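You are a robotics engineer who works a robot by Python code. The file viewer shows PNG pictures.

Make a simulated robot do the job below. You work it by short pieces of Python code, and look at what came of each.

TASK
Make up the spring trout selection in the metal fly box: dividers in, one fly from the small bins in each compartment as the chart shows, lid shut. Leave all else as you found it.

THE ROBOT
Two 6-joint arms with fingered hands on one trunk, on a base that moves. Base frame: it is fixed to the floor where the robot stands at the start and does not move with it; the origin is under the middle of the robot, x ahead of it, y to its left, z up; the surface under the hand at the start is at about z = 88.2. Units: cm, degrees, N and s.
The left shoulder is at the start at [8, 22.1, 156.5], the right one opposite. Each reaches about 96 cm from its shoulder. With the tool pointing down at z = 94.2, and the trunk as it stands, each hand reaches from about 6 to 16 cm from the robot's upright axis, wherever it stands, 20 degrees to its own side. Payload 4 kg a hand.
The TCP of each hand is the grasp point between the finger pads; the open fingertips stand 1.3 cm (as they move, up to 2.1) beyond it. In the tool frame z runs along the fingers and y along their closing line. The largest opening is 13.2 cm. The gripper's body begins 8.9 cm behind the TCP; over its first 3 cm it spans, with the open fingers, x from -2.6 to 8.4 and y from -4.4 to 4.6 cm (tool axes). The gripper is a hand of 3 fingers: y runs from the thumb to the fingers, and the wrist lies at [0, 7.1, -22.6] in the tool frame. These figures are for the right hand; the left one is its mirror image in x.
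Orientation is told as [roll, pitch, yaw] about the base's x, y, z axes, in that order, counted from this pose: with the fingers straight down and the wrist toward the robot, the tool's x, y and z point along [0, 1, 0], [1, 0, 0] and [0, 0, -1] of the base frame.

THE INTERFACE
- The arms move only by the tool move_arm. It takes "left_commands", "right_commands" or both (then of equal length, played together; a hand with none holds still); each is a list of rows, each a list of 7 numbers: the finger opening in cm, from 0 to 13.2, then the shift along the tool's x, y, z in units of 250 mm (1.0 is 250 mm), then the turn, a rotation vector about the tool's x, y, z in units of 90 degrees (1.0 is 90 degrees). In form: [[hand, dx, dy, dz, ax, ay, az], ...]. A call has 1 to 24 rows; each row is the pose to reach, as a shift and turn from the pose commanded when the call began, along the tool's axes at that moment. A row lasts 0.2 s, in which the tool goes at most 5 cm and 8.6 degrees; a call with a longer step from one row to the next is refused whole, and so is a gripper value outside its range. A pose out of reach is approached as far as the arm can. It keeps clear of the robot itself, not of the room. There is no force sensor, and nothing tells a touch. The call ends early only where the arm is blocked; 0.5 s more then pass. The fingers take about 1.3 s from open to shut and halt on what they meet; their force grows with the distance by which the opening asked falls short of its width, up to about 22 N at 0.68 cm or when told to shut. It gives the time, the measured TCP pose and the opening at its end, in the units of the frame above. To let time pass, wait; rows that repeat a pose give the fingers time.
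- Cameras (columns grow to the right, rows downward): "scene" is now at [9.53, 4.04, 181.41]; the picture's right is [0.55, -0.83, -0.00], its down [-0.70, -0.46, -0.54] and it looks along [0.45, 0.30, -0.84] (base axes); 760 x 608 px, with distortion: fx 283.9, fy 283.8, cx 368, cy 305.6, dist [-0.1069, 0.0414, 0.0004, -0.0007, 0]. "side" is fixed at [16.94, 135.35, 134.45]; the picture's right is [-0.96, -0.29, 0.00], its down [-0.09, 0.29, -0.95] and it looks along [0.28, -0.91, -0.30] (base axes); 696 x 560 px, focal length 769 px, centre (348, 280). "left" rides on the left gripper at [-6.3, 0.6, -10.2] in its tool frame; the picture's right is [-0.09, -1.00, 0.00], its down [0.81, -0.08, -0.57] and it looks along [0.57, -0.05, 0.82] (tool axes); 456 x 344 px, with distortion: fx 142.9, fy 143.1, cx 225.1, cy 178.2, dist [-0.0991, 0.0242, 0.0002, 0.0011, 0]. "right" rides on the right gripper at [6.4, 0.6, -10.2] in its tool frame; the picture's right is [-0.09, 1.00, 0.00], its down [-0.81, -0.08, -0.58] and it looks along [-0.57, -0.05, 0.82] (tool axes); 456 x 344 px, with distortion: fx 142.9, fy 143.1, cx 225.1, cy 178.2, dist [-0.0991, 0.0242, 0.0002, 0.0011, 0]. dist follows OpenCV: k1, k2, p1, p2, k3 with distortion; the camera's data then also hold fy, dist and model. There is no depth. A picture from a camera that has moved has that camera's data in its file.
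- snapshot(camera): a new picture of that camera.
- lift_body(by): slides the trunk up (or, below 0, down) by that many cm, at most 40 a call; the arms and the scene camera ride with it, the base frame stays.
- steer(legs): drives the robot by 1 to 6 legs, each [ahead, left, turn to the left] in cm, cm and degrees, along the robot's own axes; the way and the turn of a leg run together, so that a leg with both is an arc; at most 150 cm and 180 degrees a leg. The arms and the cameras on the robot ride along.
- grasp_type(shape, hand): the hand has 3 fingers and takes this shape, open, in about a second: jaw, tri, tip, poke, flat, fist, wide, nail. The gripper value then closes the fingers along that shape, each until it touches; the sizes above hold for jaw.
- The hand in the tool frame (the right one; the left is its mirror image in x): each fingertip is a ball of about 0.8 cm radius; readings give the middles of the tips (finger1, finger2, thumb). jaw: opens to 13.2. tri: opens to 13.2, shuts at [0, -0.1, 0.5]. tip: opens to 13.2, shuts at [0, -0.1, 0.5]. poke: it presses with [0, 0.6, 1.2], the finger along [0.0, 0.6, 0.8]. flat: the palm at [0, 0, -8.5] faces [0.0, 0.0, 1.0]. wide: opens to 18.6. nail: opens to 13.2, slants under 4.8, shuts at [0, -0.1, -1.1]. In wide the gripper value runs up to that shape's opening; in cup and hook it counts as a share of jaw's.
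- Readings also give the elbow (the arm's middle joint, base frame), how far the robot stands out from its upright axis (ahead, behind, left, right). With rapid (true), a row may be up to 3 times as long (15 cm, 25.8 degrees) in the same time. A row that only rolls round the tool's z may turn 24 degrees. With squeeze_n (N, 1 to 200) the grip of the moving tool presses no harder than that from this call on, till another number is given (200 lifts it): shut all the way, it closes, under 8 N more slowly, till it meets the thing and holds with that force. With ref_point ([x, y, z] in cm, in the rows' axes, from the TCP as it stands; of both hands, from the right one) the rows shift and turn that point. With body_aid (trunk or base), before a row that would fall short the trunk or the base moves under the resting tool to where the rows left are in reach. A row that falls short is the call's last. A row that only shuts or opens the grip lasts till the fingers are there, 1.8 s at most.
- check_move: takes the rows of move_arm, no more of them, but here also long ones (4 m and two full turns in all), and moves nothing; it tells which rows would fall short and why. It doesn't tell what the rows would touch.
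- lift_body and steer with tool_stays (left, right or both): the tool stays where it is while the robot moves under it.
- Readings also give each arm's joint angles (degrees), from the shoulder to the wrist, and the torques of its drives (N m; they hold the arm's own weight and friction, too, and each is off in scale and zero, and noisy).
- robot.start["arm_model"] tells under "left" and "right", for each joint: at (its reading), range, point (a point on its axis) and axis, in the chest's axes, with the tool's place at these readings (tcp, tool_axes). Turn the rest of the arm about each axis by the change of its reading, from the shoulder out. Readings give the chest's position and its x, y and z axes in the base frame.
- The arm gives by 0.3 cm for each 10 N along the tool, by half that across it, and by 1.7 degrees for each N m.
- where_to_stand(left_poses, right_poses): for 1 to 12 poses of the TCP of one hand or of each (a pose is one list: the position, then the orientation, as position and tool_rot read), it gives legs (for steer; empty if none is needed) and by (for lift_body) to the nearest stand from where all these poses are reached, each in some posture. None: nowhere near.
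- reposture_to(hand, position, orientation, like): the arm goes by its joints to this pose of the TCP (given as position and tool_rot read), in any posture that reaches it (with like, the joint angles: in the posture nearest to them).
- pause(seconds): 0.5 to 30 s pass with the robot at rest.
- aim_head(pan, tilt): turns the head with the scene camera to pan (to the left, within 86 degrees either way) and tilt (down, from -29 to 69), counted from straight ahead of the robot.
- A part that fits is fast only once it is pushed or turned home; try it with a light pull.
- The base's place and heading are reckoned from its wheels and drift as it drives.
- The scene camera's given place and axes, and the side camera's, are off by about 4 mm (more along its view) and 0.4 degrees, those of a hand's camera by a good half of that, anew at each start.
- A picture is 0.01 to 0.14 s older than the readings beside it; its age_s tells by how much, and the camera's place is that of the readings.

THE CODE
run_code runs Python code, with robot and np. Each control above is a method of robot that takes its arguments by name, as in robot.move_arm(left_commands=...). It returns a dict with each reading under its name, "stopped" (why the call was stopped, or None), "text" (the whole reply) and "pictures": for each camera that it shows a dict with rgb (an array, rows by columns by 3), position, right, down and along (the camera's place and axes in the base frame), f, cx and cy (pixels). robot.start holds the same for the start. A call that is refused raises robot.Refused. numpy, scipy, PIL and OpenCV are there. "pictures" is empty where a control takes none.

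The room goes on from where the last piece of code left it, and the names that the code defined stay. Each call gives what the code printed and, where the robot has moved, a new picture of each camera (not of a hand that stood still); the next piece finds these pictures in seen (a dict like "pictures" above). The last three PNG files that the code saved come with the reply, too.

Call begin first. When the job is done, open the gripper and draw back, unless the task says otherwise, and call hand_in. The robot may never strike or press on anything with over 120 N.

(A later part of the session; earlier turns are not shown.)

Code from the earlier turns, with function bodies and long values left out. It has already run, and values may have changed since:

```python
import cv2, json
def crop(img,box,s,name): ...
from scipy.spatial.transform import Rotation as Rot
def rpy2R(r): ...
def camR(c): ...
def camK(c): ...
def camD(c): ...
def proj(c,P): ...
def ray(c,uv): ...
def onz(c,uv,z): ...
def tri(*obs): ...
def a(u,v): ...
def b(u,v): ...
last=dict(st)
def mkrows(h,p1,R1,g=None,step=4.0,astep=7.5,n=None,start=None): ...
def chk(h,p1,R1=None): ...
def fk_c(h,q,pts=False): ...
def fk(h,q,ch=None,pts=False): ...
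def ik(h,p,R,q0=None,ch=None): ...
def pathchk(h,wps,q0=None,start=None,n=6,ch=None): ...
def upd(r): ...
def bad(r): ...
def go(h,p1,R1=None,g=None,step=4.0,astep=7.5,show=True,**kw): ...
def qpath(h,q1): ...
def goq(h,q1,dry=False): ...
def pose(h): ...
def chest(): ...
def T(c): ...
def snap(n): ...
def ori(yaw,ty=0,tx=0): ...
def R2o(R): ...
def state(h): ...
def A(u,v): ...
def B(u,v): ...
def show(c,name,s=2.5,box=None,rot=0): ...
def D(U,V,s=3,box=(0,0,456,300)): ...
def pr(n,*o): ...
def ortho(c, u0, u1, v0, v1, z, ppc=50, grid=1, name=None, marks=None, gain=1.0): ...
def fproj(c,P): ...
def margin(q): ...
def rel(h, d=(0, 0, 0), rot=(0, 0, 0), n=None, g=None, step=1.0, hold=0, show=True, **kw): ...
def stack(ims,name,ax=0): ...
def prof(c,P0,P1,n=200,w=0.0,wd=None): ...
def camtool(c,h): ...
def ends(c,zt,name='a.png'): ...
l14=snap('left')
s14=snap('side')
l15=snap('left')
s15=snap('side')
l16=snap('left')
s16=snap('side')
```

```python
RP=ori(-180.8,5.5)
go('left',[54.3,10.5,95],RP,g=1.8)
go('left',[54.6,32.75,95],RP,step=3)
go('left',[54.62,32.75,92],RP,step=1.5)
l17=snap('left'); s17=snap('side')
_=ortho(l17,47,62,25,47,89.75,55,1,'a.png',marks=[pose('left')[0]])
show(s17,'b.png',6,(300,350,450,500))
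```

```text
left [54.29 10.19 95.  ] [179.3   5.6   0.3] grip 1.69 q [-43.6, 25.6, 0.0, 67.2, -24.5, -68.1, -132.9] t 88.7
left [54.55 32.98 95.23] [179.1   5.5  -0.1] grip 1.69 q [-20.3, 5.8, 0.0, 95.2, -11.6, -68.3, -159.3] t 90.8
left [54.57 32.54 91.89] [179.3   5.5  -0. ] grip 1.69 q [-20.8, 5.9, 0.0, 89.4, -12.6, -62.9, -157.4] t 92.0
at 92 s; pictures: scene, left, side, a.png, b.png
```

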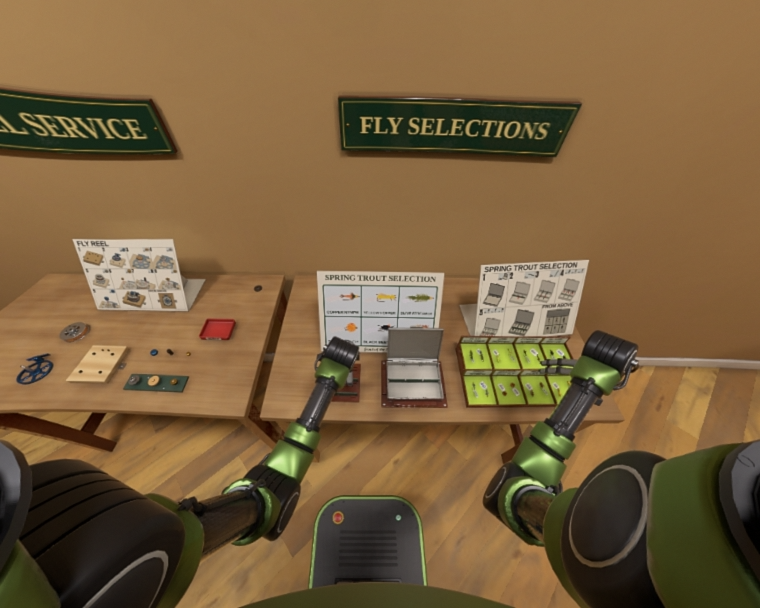

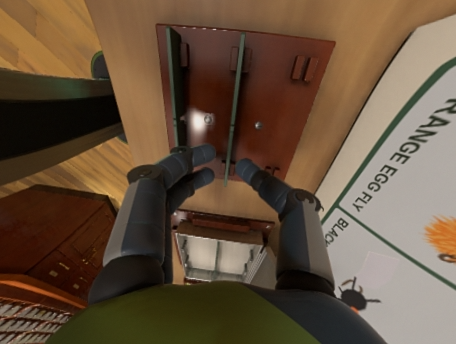

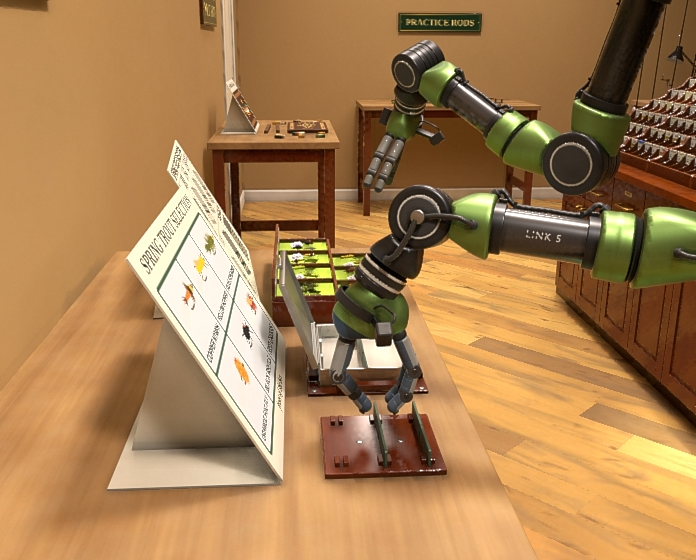

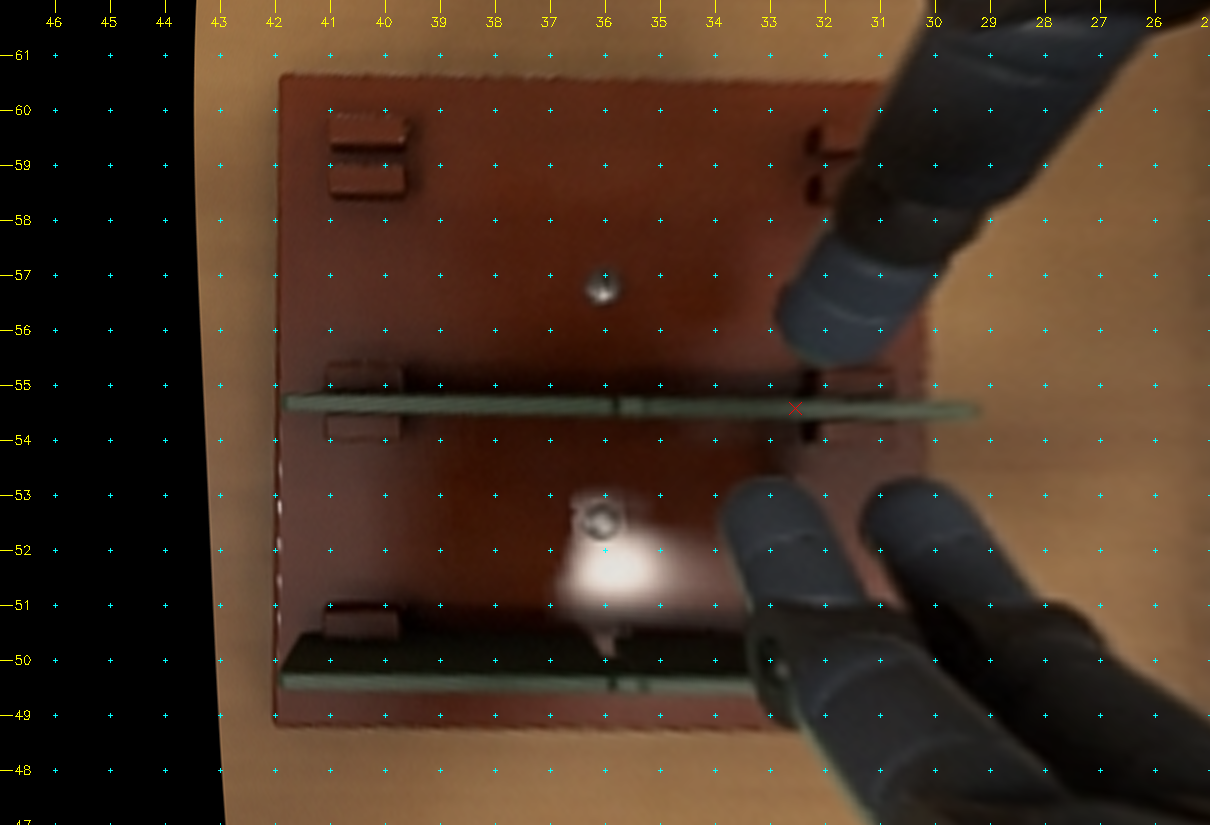

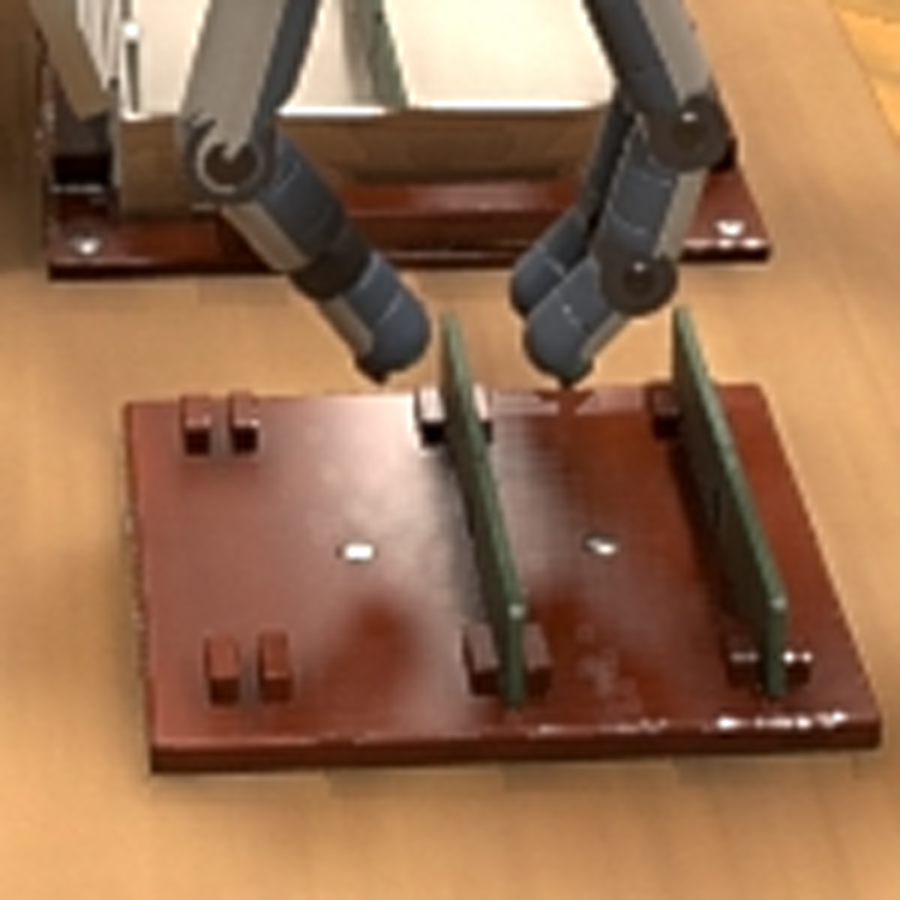

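```python
rel('left',(0.15,0,-2.15),step=0.7,hold=1)
l18=snap('left'); _=ortho(l18,50,59,25,47,89.75,55,1,'a.png',marks=[pose('left')[0]])
rel('left',g=0.9,n=1,hold=1,squeeze_n=18)
rel('left',g=0,n=1,hold=3); print(last['left_fingertips'])
rel('left',(0,0,1.5),step=0.5)
rel('left',(0,0,3.5),step=1)
l19=snap('left'); s19=snap('side')
show(s19,'b.png',6,(300,350,450,500))
```

```text
left [54.85 32.55 89.64] [179.3   5.5  -0.1] grip 1.69 q [-20.8, 6.4, 0.0, 85.1, -13.0, -59.2, -156.5] t 93.3
left [54.87 32.56 89.61] [179.3   5.5  -0.1] grip 0.88 q [-20.7, 6.5, 0.0, 85.0, -13.0, -59.1, -156.5] t 94.5
left [54.84 32.56 89.59] [179.3   5.5  -0.1] grip 0.27 q [-20.8, 6.4, 0.0, 85.0, -13.0, -59.1, -156.5] t 95.7
[[-1.15, 0.8, 0.51], [1.19, 1.02, 0.42], [-0.01, -0.58, 0.31]]
left [54.89 32.67 90.98] [179.3   5.4  -0.1] grip 0.21 q [-20.6, 6.3, 0.0, 87.6, -12.6, -61.5, -157.3] t 96.8
left [54.82 32.59 94.56] [179.2   5.4  -0.1] grip 0.22 q [-20.6, 6.3, 0.0, 93.3, -12.0, -67.0, -158.6] t 98.1
at 98 s; pictures: scene, left, side, a.png, b.png
```

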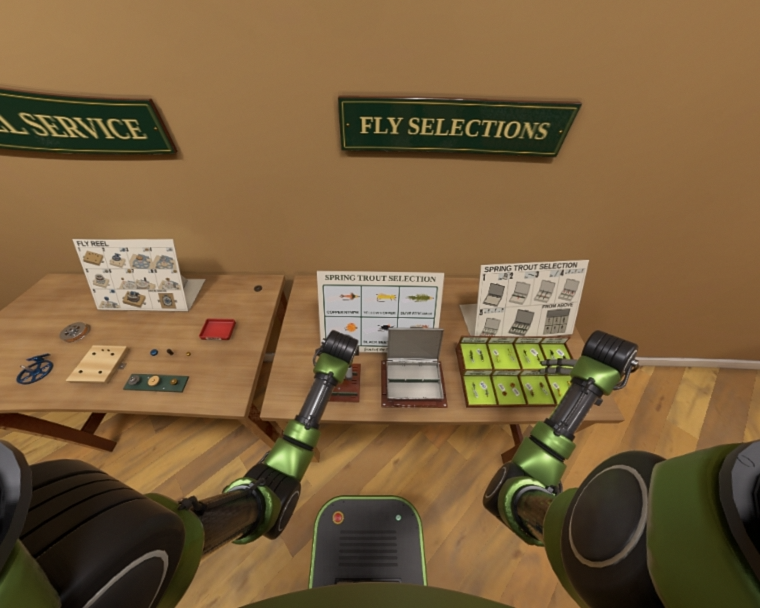

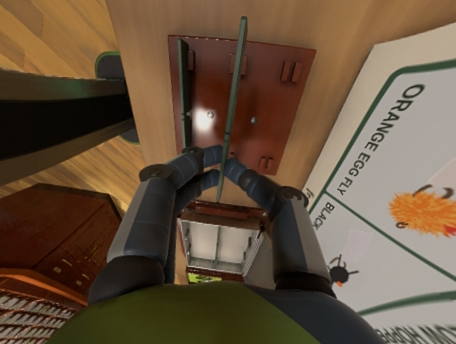

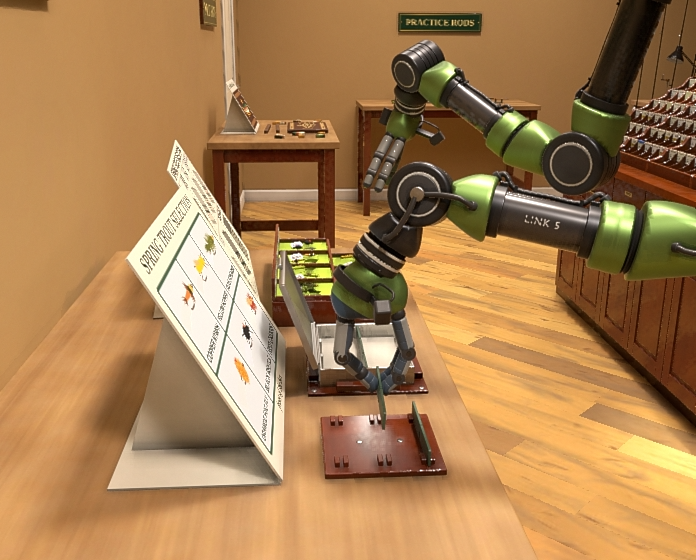

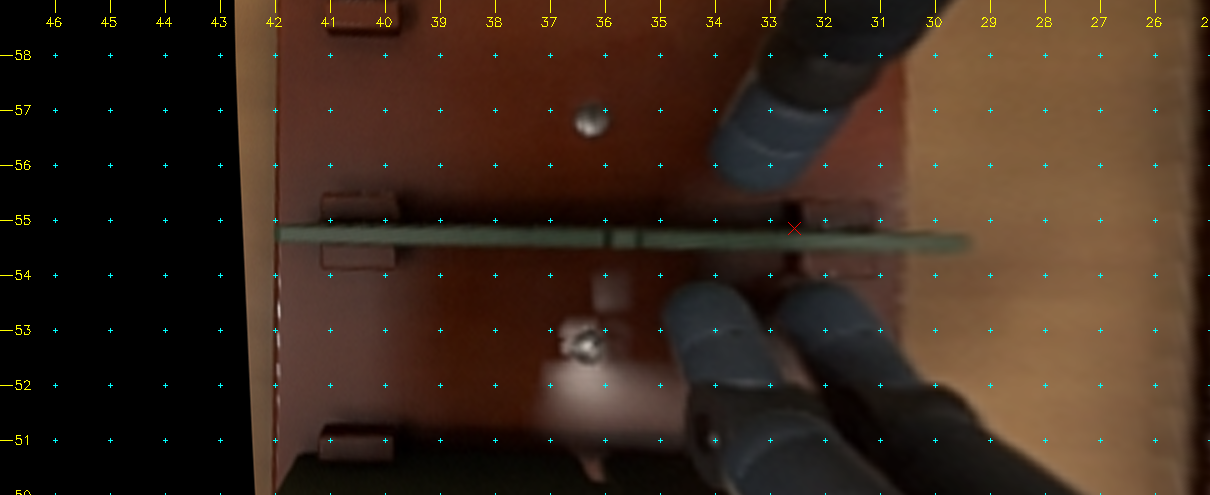

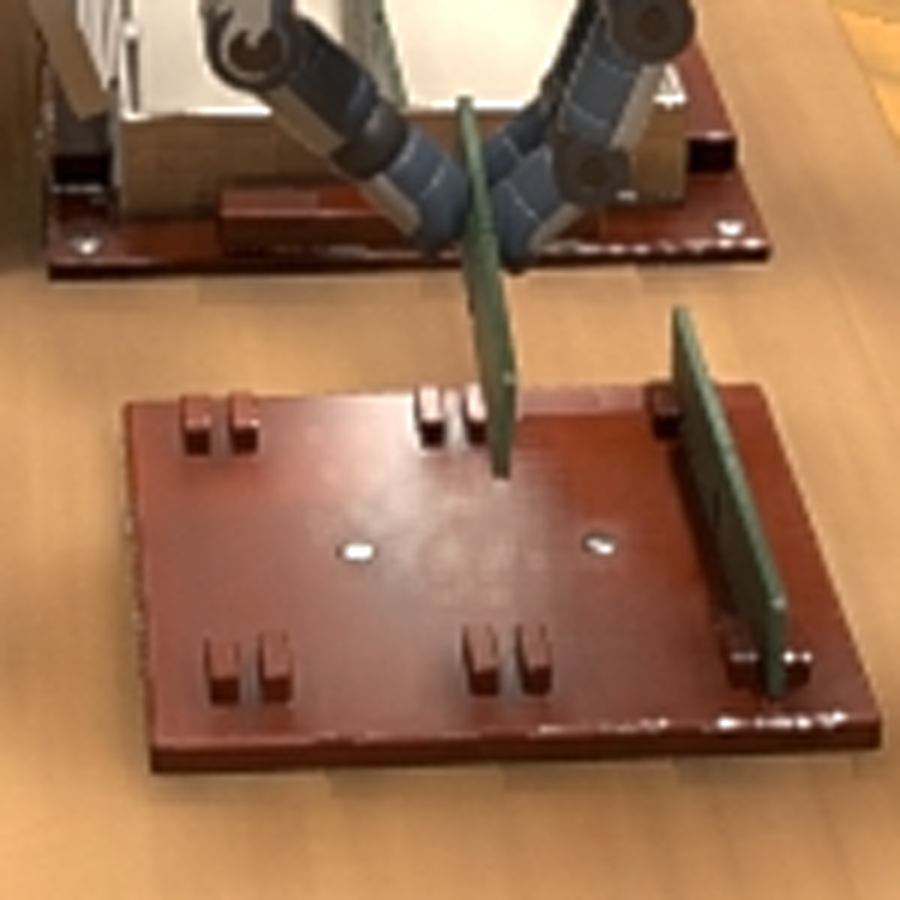

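```python
def Rz(a): return Rot.from_euler('z',a,degrees=True).as_matrix()
RQ=Rz(90)@ori(-180.8,7.5)
q=pathchk('left',[([54.8,32.6,96],Rz(45)@RP),([56,32.6,96],RQ)])
c,C=chest()
for dz in [0,-2,2]:
    ch=(c+[0,-25,dz],C); print(dz)
    pathchk('left',[([57,7.6,93],RQ),([57,7.6,89.6],RQ),([57,13.5,93],RQ),([57,13.5,89.6],RQ)],q0=q,start=(np.array([57,7.6,96.]),RQ),ch=ch,n=1)
```

```text
[54.8 32.6 96. ] [-136.    4.   -4.] err 0.0 q [ -24.   11.    0.   90.  -32.  -87. -114.] j5 range -87.0 -69.0
[56.  32.6 96. ] [-91.   0.  -7.] err 0.0 q [ -22.   18.    0.   80.  -32. -108.  -76.] j5 range -108.0 -90.0
0
[57.   7.6 93. ] [-91.   0.  -7.] err 0.0 q [ -22.   20.    0.   72.  -31. -103.  -73.] j5 range -103.0 -103.0
[57.   7.6 89.6] [-91.   0.  -7.] err 0.0 q [-22.  21.   0.  66. -30. -98. -70.] j5 range -98.0 -98.0
[57.  13.5 93. ] [-91.   0.  -7.] err 0.0 q [ -15.   17.    0.   77.  -32. -101.  -80.] j5 range -101.0 -101.0
[57.  13.5 89.6] [-91.   0.  -7.] err 0.0 q [-15.  17.   0.  71. -31. -96. -76.] j5 range -96.0 -96.0
-2
[57.   7.6 93. ] [-91.   0.  -7.] err 0.0 q [ -22.   20.    0.   76.  -31. -106.  -75.] j5 range -106.0 -106.0
[57.   7.6 89.6] [-91.   0.  -7.] err 0.0 q [ -22.   20.    0.   70.  -31. -101.  -72.] j5 range -101.0 -101.0
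[57.  13.5 93. ] [-91.   0.  -7.] err 0.0 q [ -15.   17.    0.   80.  -32. -104.  -81.] j5 range -104.0 -104.0
[57.  13.5 89.6] [-91.   0.  -7.] err 0.0 q [-15.  17.   0.  75. -32. -99. -78.] j5 range -99.0 -99.0
2
[57.   7.6 93. ] [-91.   0.  -7.] err 0.0 q [ -22.   20.    0.   69.  -31. -100.  -71.] j5 range -100.0 -100.0
[57.   7.6 89.6] [-91.   0.  -7.] err 0.0 q [-22.  21.   0.  61. -30. -95. -68.] j5 range -95.0 -95.0
[57.  13.5 93. ] [-91.   0.  -7.] err 0.0 q [-15.  17.   0.  73. -32. -98. -78.] j5 range -98.0 -98.0
[57.  13.5 89.6] [-91.   0.  -7.] err 0.0 q [-16.  18.   0.  66. -31. -93. -74.] j5 range -93.0 -93.0
at 98 s; pictures: none, as the robot has not moved
```

```python
go('left',[54.8,33,96.5],Rz(45)@RP)
go('left',[56.5,38.5,96.5],RQ)
r=upd(robot.steer(legs=[[0,-25,0]])); state('left'); print(last['robot x, y, heading'])
go('left',[56.9,13.5,93.3],RQ,step=1.5)
l20=snap('left'); s20=snap('side')
show(l20,'a.png',4,(100,0,360,260)); show(s20,'b.png',8,(300,290,430,400))
_=ortho(l20,45,65,-1,23,90.15,55,1,'c.png')
```

```text
left [54.81 33.18 96.44] [-135.7    4.    -3.6] grip 0.22 q [-23.7, 10.2, 0.0, 91.8, -31.8, -87.8, -114.9] t 99.8
left [56.26 38.2  96.57] [-90.7  -0.   -7.4] grip 0.21 q [-16.2, 15.1, 0.0, 85.5, -32.8, -107.1, -82.5] t 101.9
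left [56.53 13.79 96.52] [-90.4   0.1  -7.4] grip 0.21 q [-16.2, 15.1, 0.0, 85.5, -32.9, -107.1, -82.5] t 104.4
[1.72, 1.7, 22.0]
left [56.74 13.68 93.18] [-90.8  -0.1  -7.4] grip 0.21 q [-16.5, 15.5, 0.0, 79.6, -32.2, -102.3, -79.4] t 105.6
at 106 s; pictures: scene, right, left, side, a.png, b.png, c.png
```

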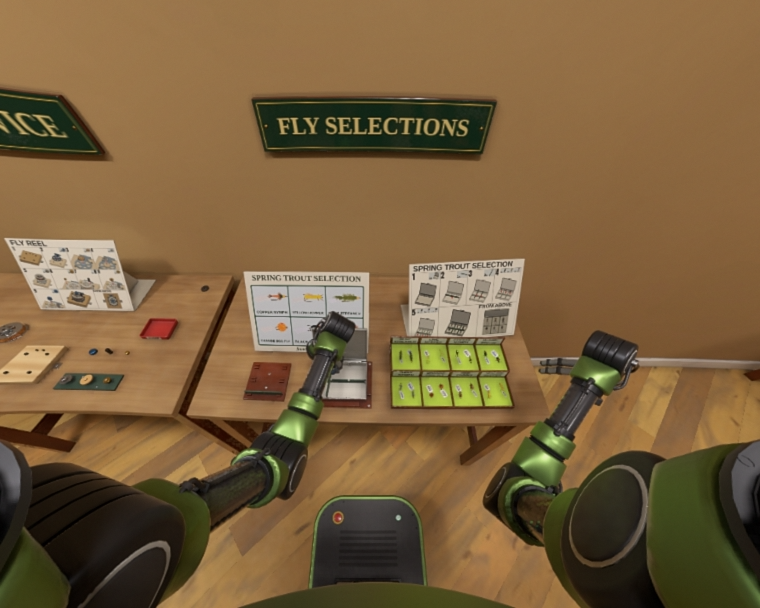

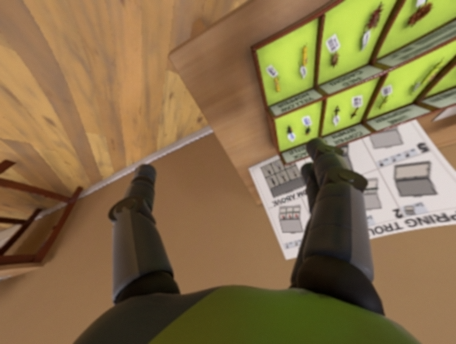

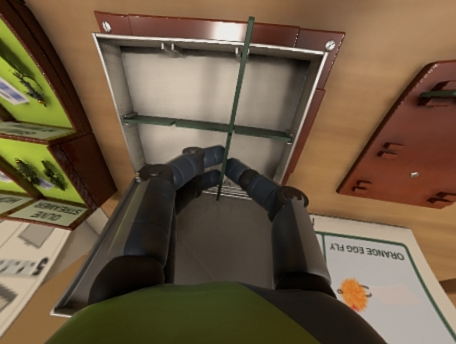

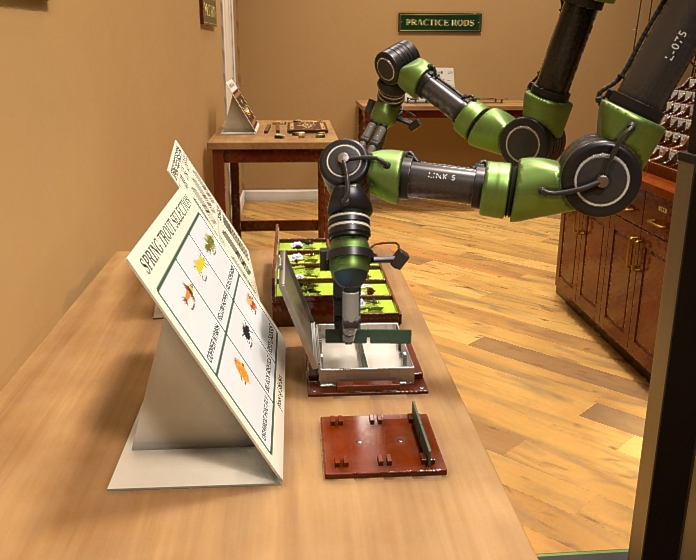

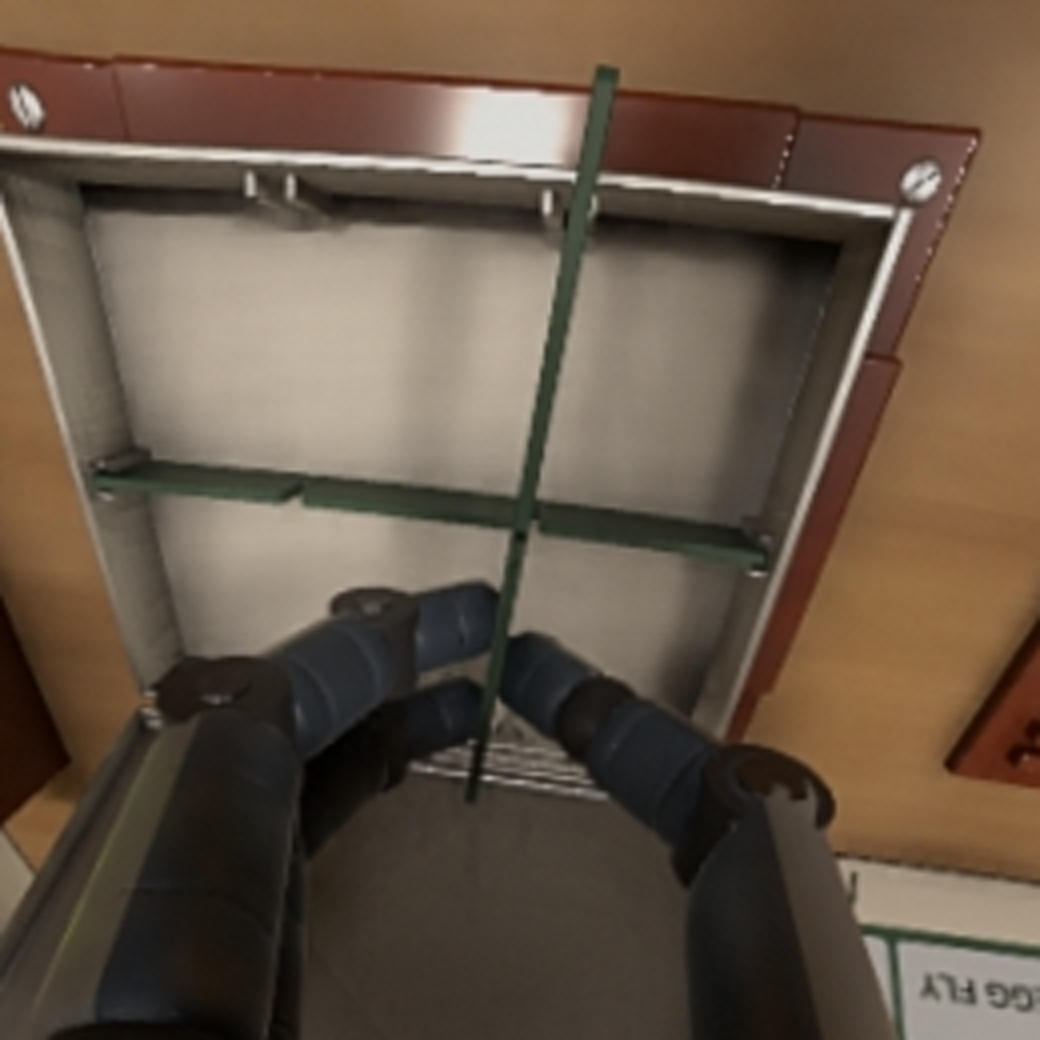

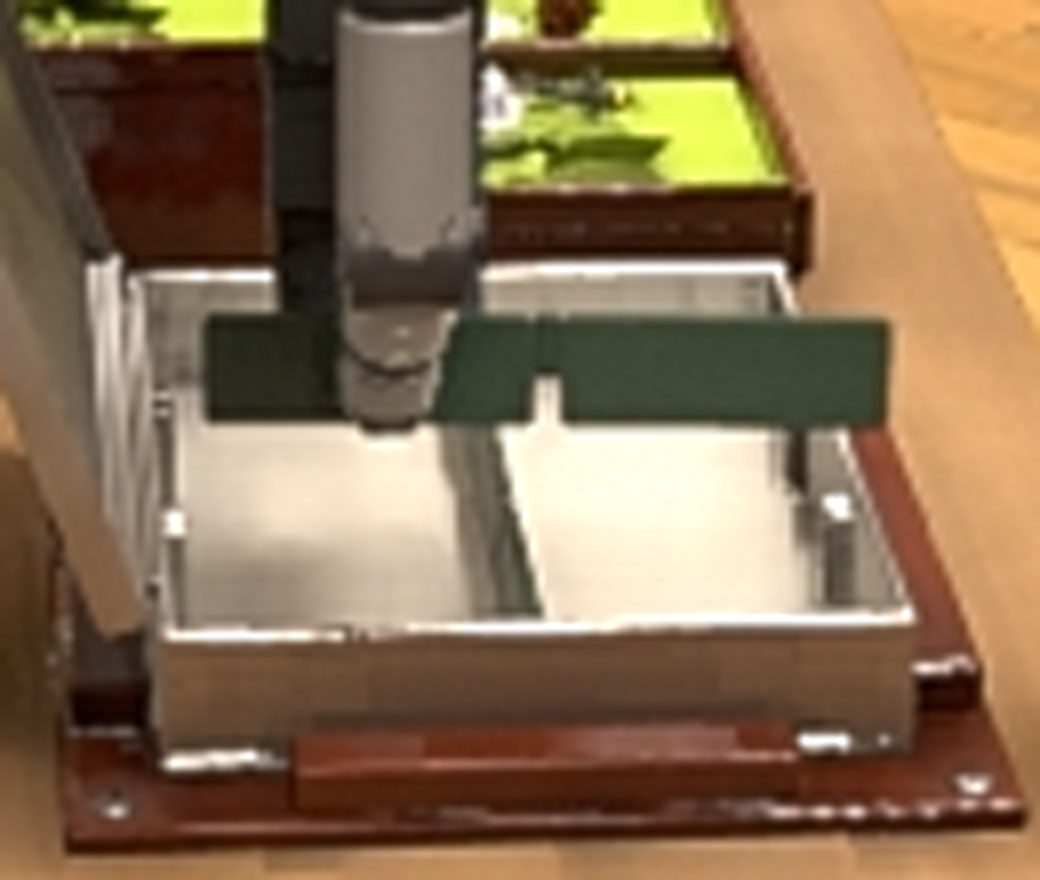

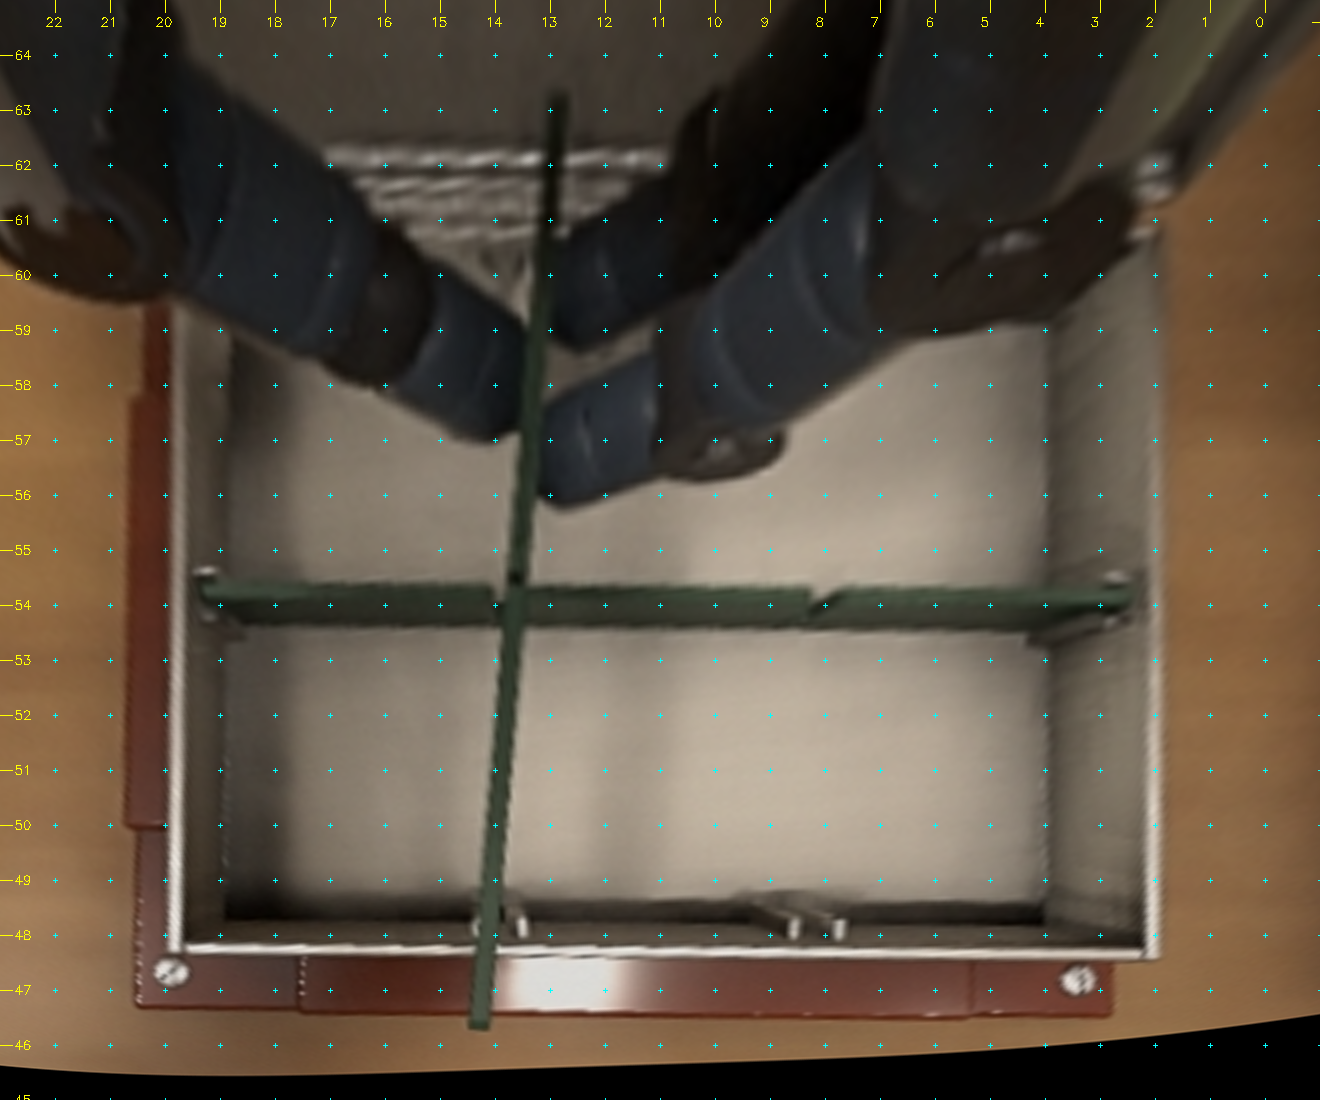

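```python
print(last['left_fingertips'], l20['position'])
def E(U,V,s=4,box=(100,0)): return (box[0]+(U+.5)/s-.5, box[1]+(V+.5)/s-.5)
for z in [93.2,93.35,93.5]:
    n_,f_=onz(l20,E(608,66),z),onz(l20,E(471,802),z); print(z,n_,f_,np.linalg.norm(n_-f_),np.degrees(np.arctan2(*(f_-n_)[[1,0]])))
print('ribs',onz(l20,E(549,203),89.8),onz(l20,E(593,208),89.8))
r=upd(robot.pause(seconds=2)); l21=snap('left')
stack([cv2.resize(c['rgb'][0:220,190:280],None,fx=4,fy=4,interpolation=cv2.INTER_CUBIC) for c in (l19,l20,l21)],'a.png',1)
```

```text
[[-1.21, 0.67, 0.38], [1.16, 0.92, 0.42], [-0.01, -0.58, 0.31]] [ 50.25  14.58 103.49]
93.2 [47.17 14.36 93.2 ] [60.28 13.27 93.2 ] 13.152928960784264 -4.763083180126951
93.35 [47.22 14.36 93.35] [60.14 13.29 93.35] 12.961195302463802 -4.763083180126954
93.5 [47.26 14.37 93.5 ] [59.99 13.31 93.5 ] 12.76946164414332 -4.76308318012695
ribs [48.09 13.51 89.8 ] [48.11 14.34 89.8 ]
at 108 s; pictures: scene, side, a.png
```

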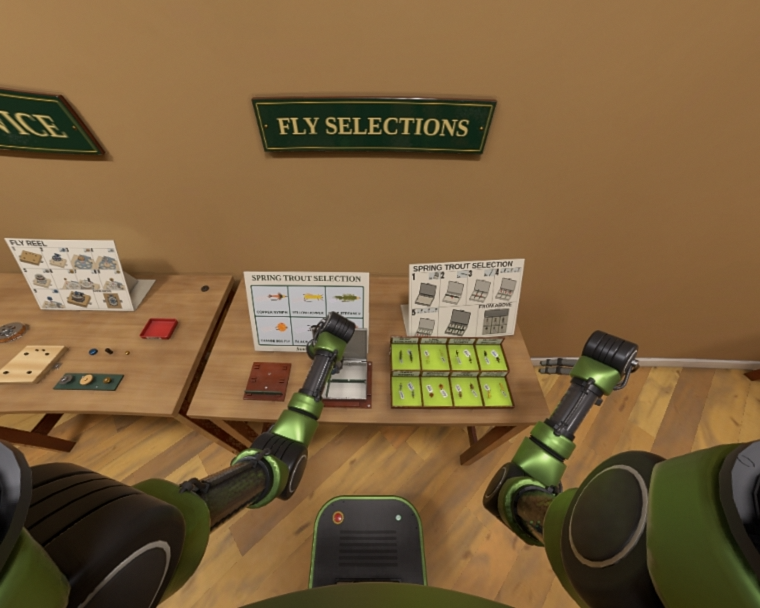

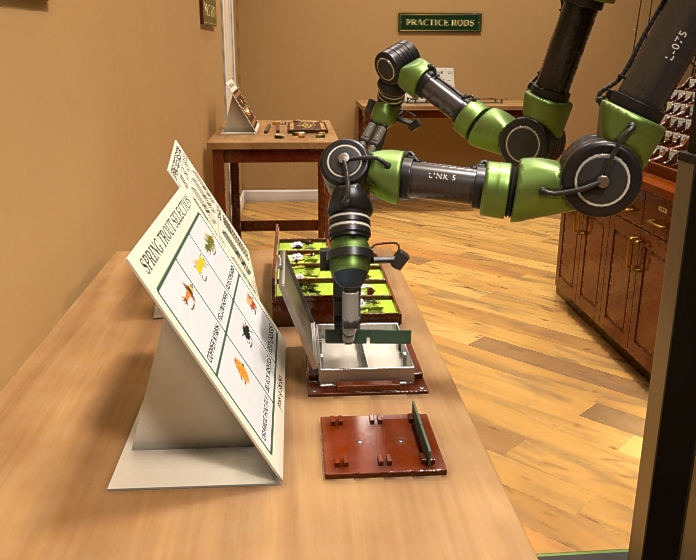

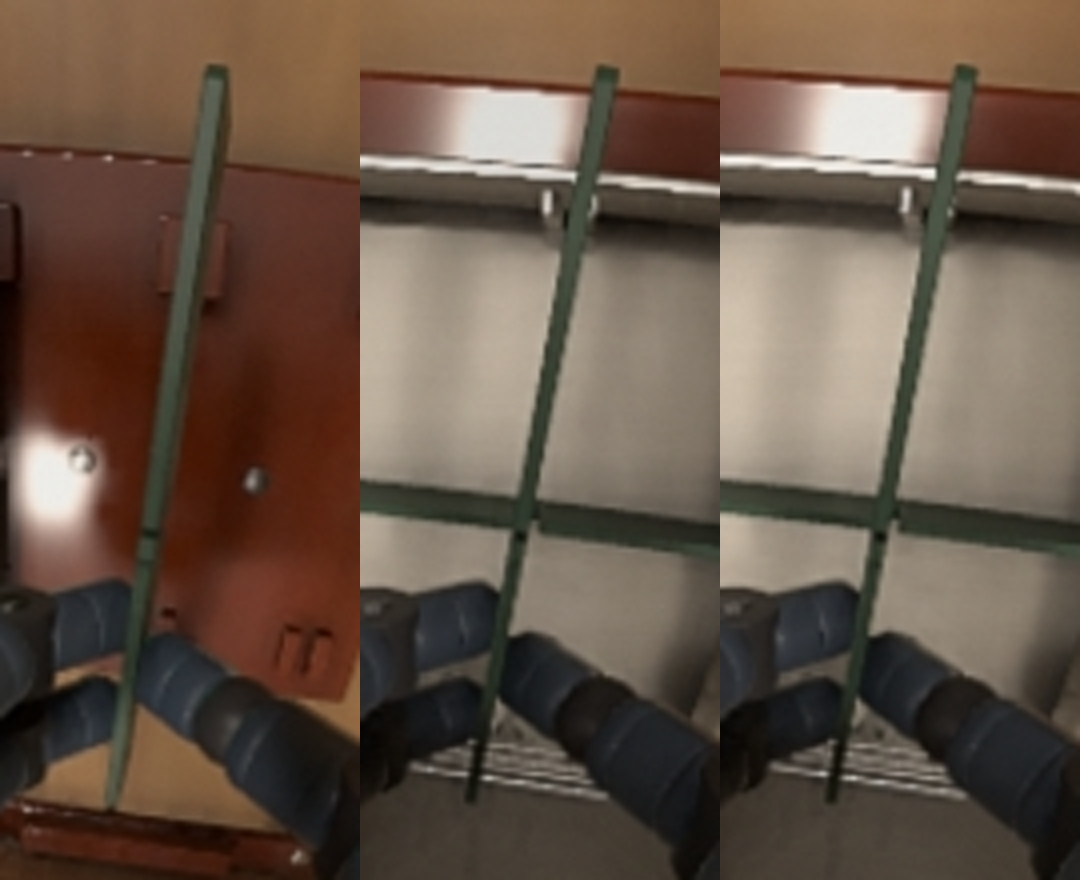

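```python
def relp(h,d,rot,pivot,**kw):
    p,R=pose(h); Rm=Rot.from_rotvec(rot,degrees=True).as_matrix(); pivot=np.array(pivot,float)
    return rel(h,Rm@(p-pivot)+pivot-p+np.array(d,float),rot,**kw)
relp('left',(0.66,0.03,-0.3),(2.6,0,4.25),(53.6,13.85,93.6),n=4,hold=1)
l22=snap('left'); s22=snap('side')
def ends2(c,zt,v,name='a.png'):
    o1=ortho(c,46.5,50,v-2,v+2,zt,120,0.5,gain=1.4); o2=ortho(c,46.5,50,v-2,v+2,90.15,120,0.5,gain=1.4)
    o3=ortho(c,58.5,62,v-2,v+2,zt,120,0.5,gain=1.4); o4=ortho(c,58.5,62,v-2,v+2,90.15,120,0.5,gain=1.4)
    o5=ortho(c,52.5,56,v-2,v+2,zt,120,0.5,gain=1.4); o6=ortho(c,52.5,56,v-2,v+2,89.75,120,0.5,gain=1.4)
    stack([np.concatenate([o3,o4],1),np.concatenate([o5,o6],1),np.concatenate([o1,o2],1)],name)
print(l22['position'])
ends2(l22,l22['position'][2]-9.87,14); show(s22,'b.png',8,(300,290,430,400))
```

```text
left [57.43 14.03 92.96] [-86.6  -0.6  -4.9] grip 0.2 q [-16.9, 17.4, 0.0, 76.0, -33.8, -103.8, -75.1] t 108.8
[ 50.87  14.02 103.18]
at 109 s; pictures: scene, left, side, a.png, b.png
```

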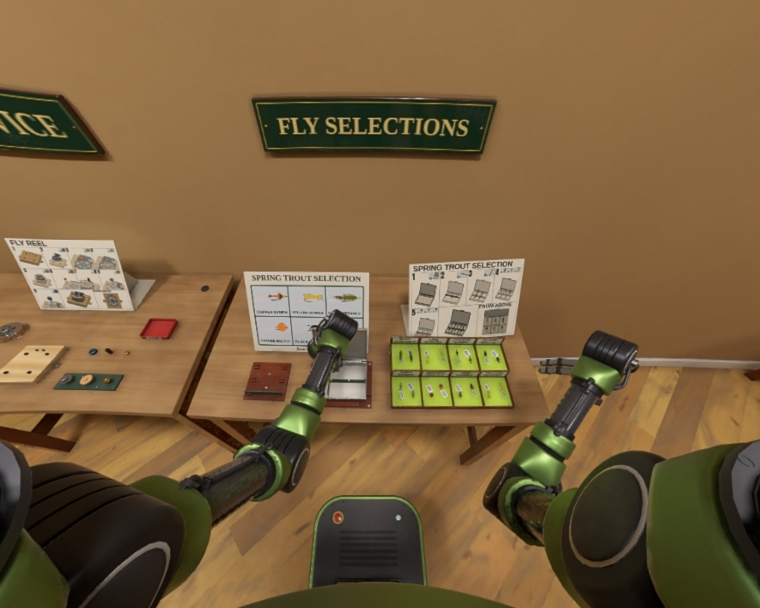

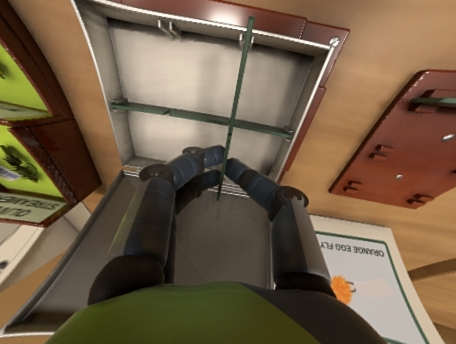

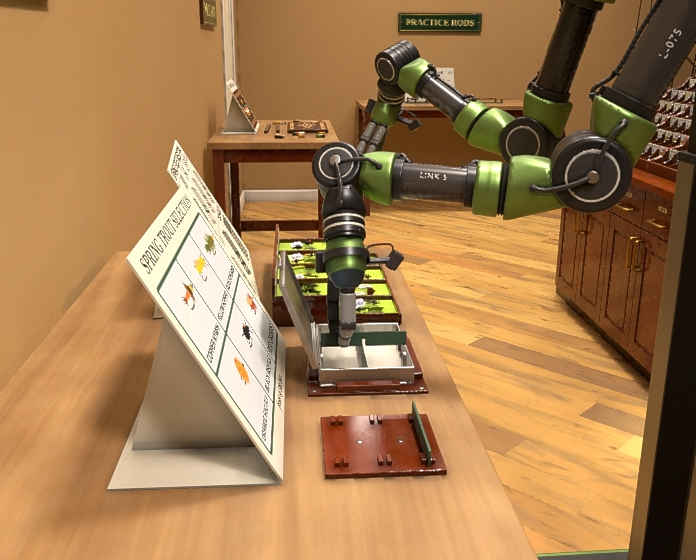

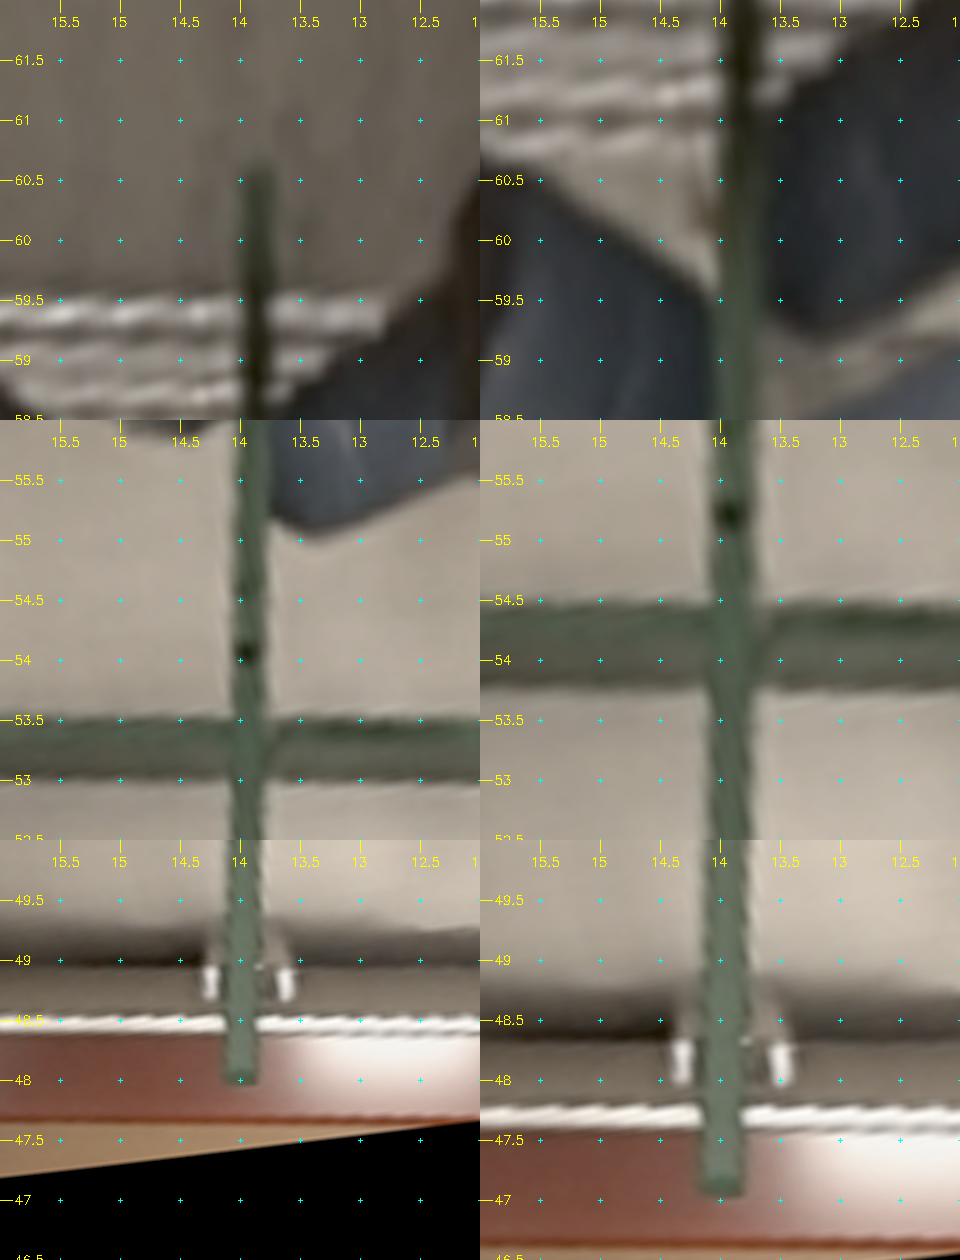

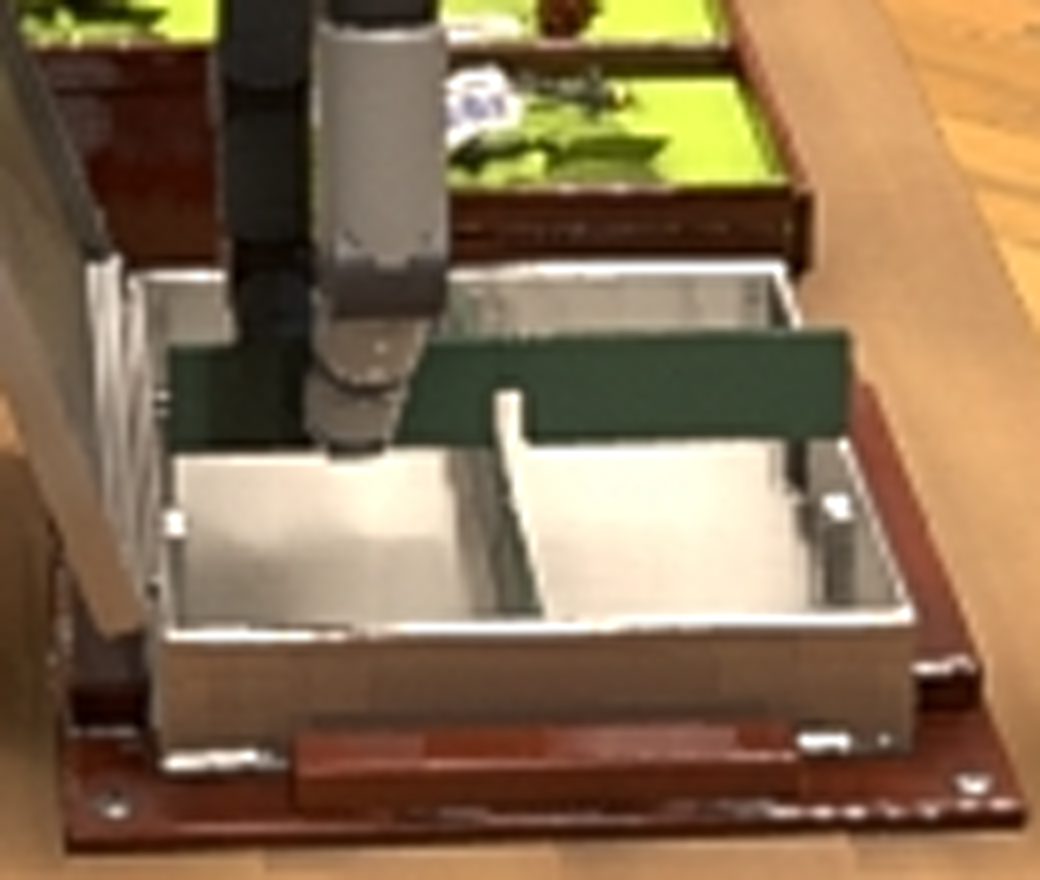

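```python
rel('left',(-0.02,-0.09,-0.75),n=4,hold=1)
l23=snap('left'); s23=snap('side'); print(l23['position'])
ends2(l23,l23['position'][2]-9.87,14); show(s23,'b.png',8,(300,290,430,400))
```

```text
left [57.44 13.98 92.15] [-86.6  -0.6  -4.9] grip 0.17 q [-17.0, 17.6, 0.0, 74.6, -33.6, -102.8, -74.3] t 110.0
[ 50.91  13.76 102.46]
at 110 s; pictures: scene, left, side, a.png, b.png
```

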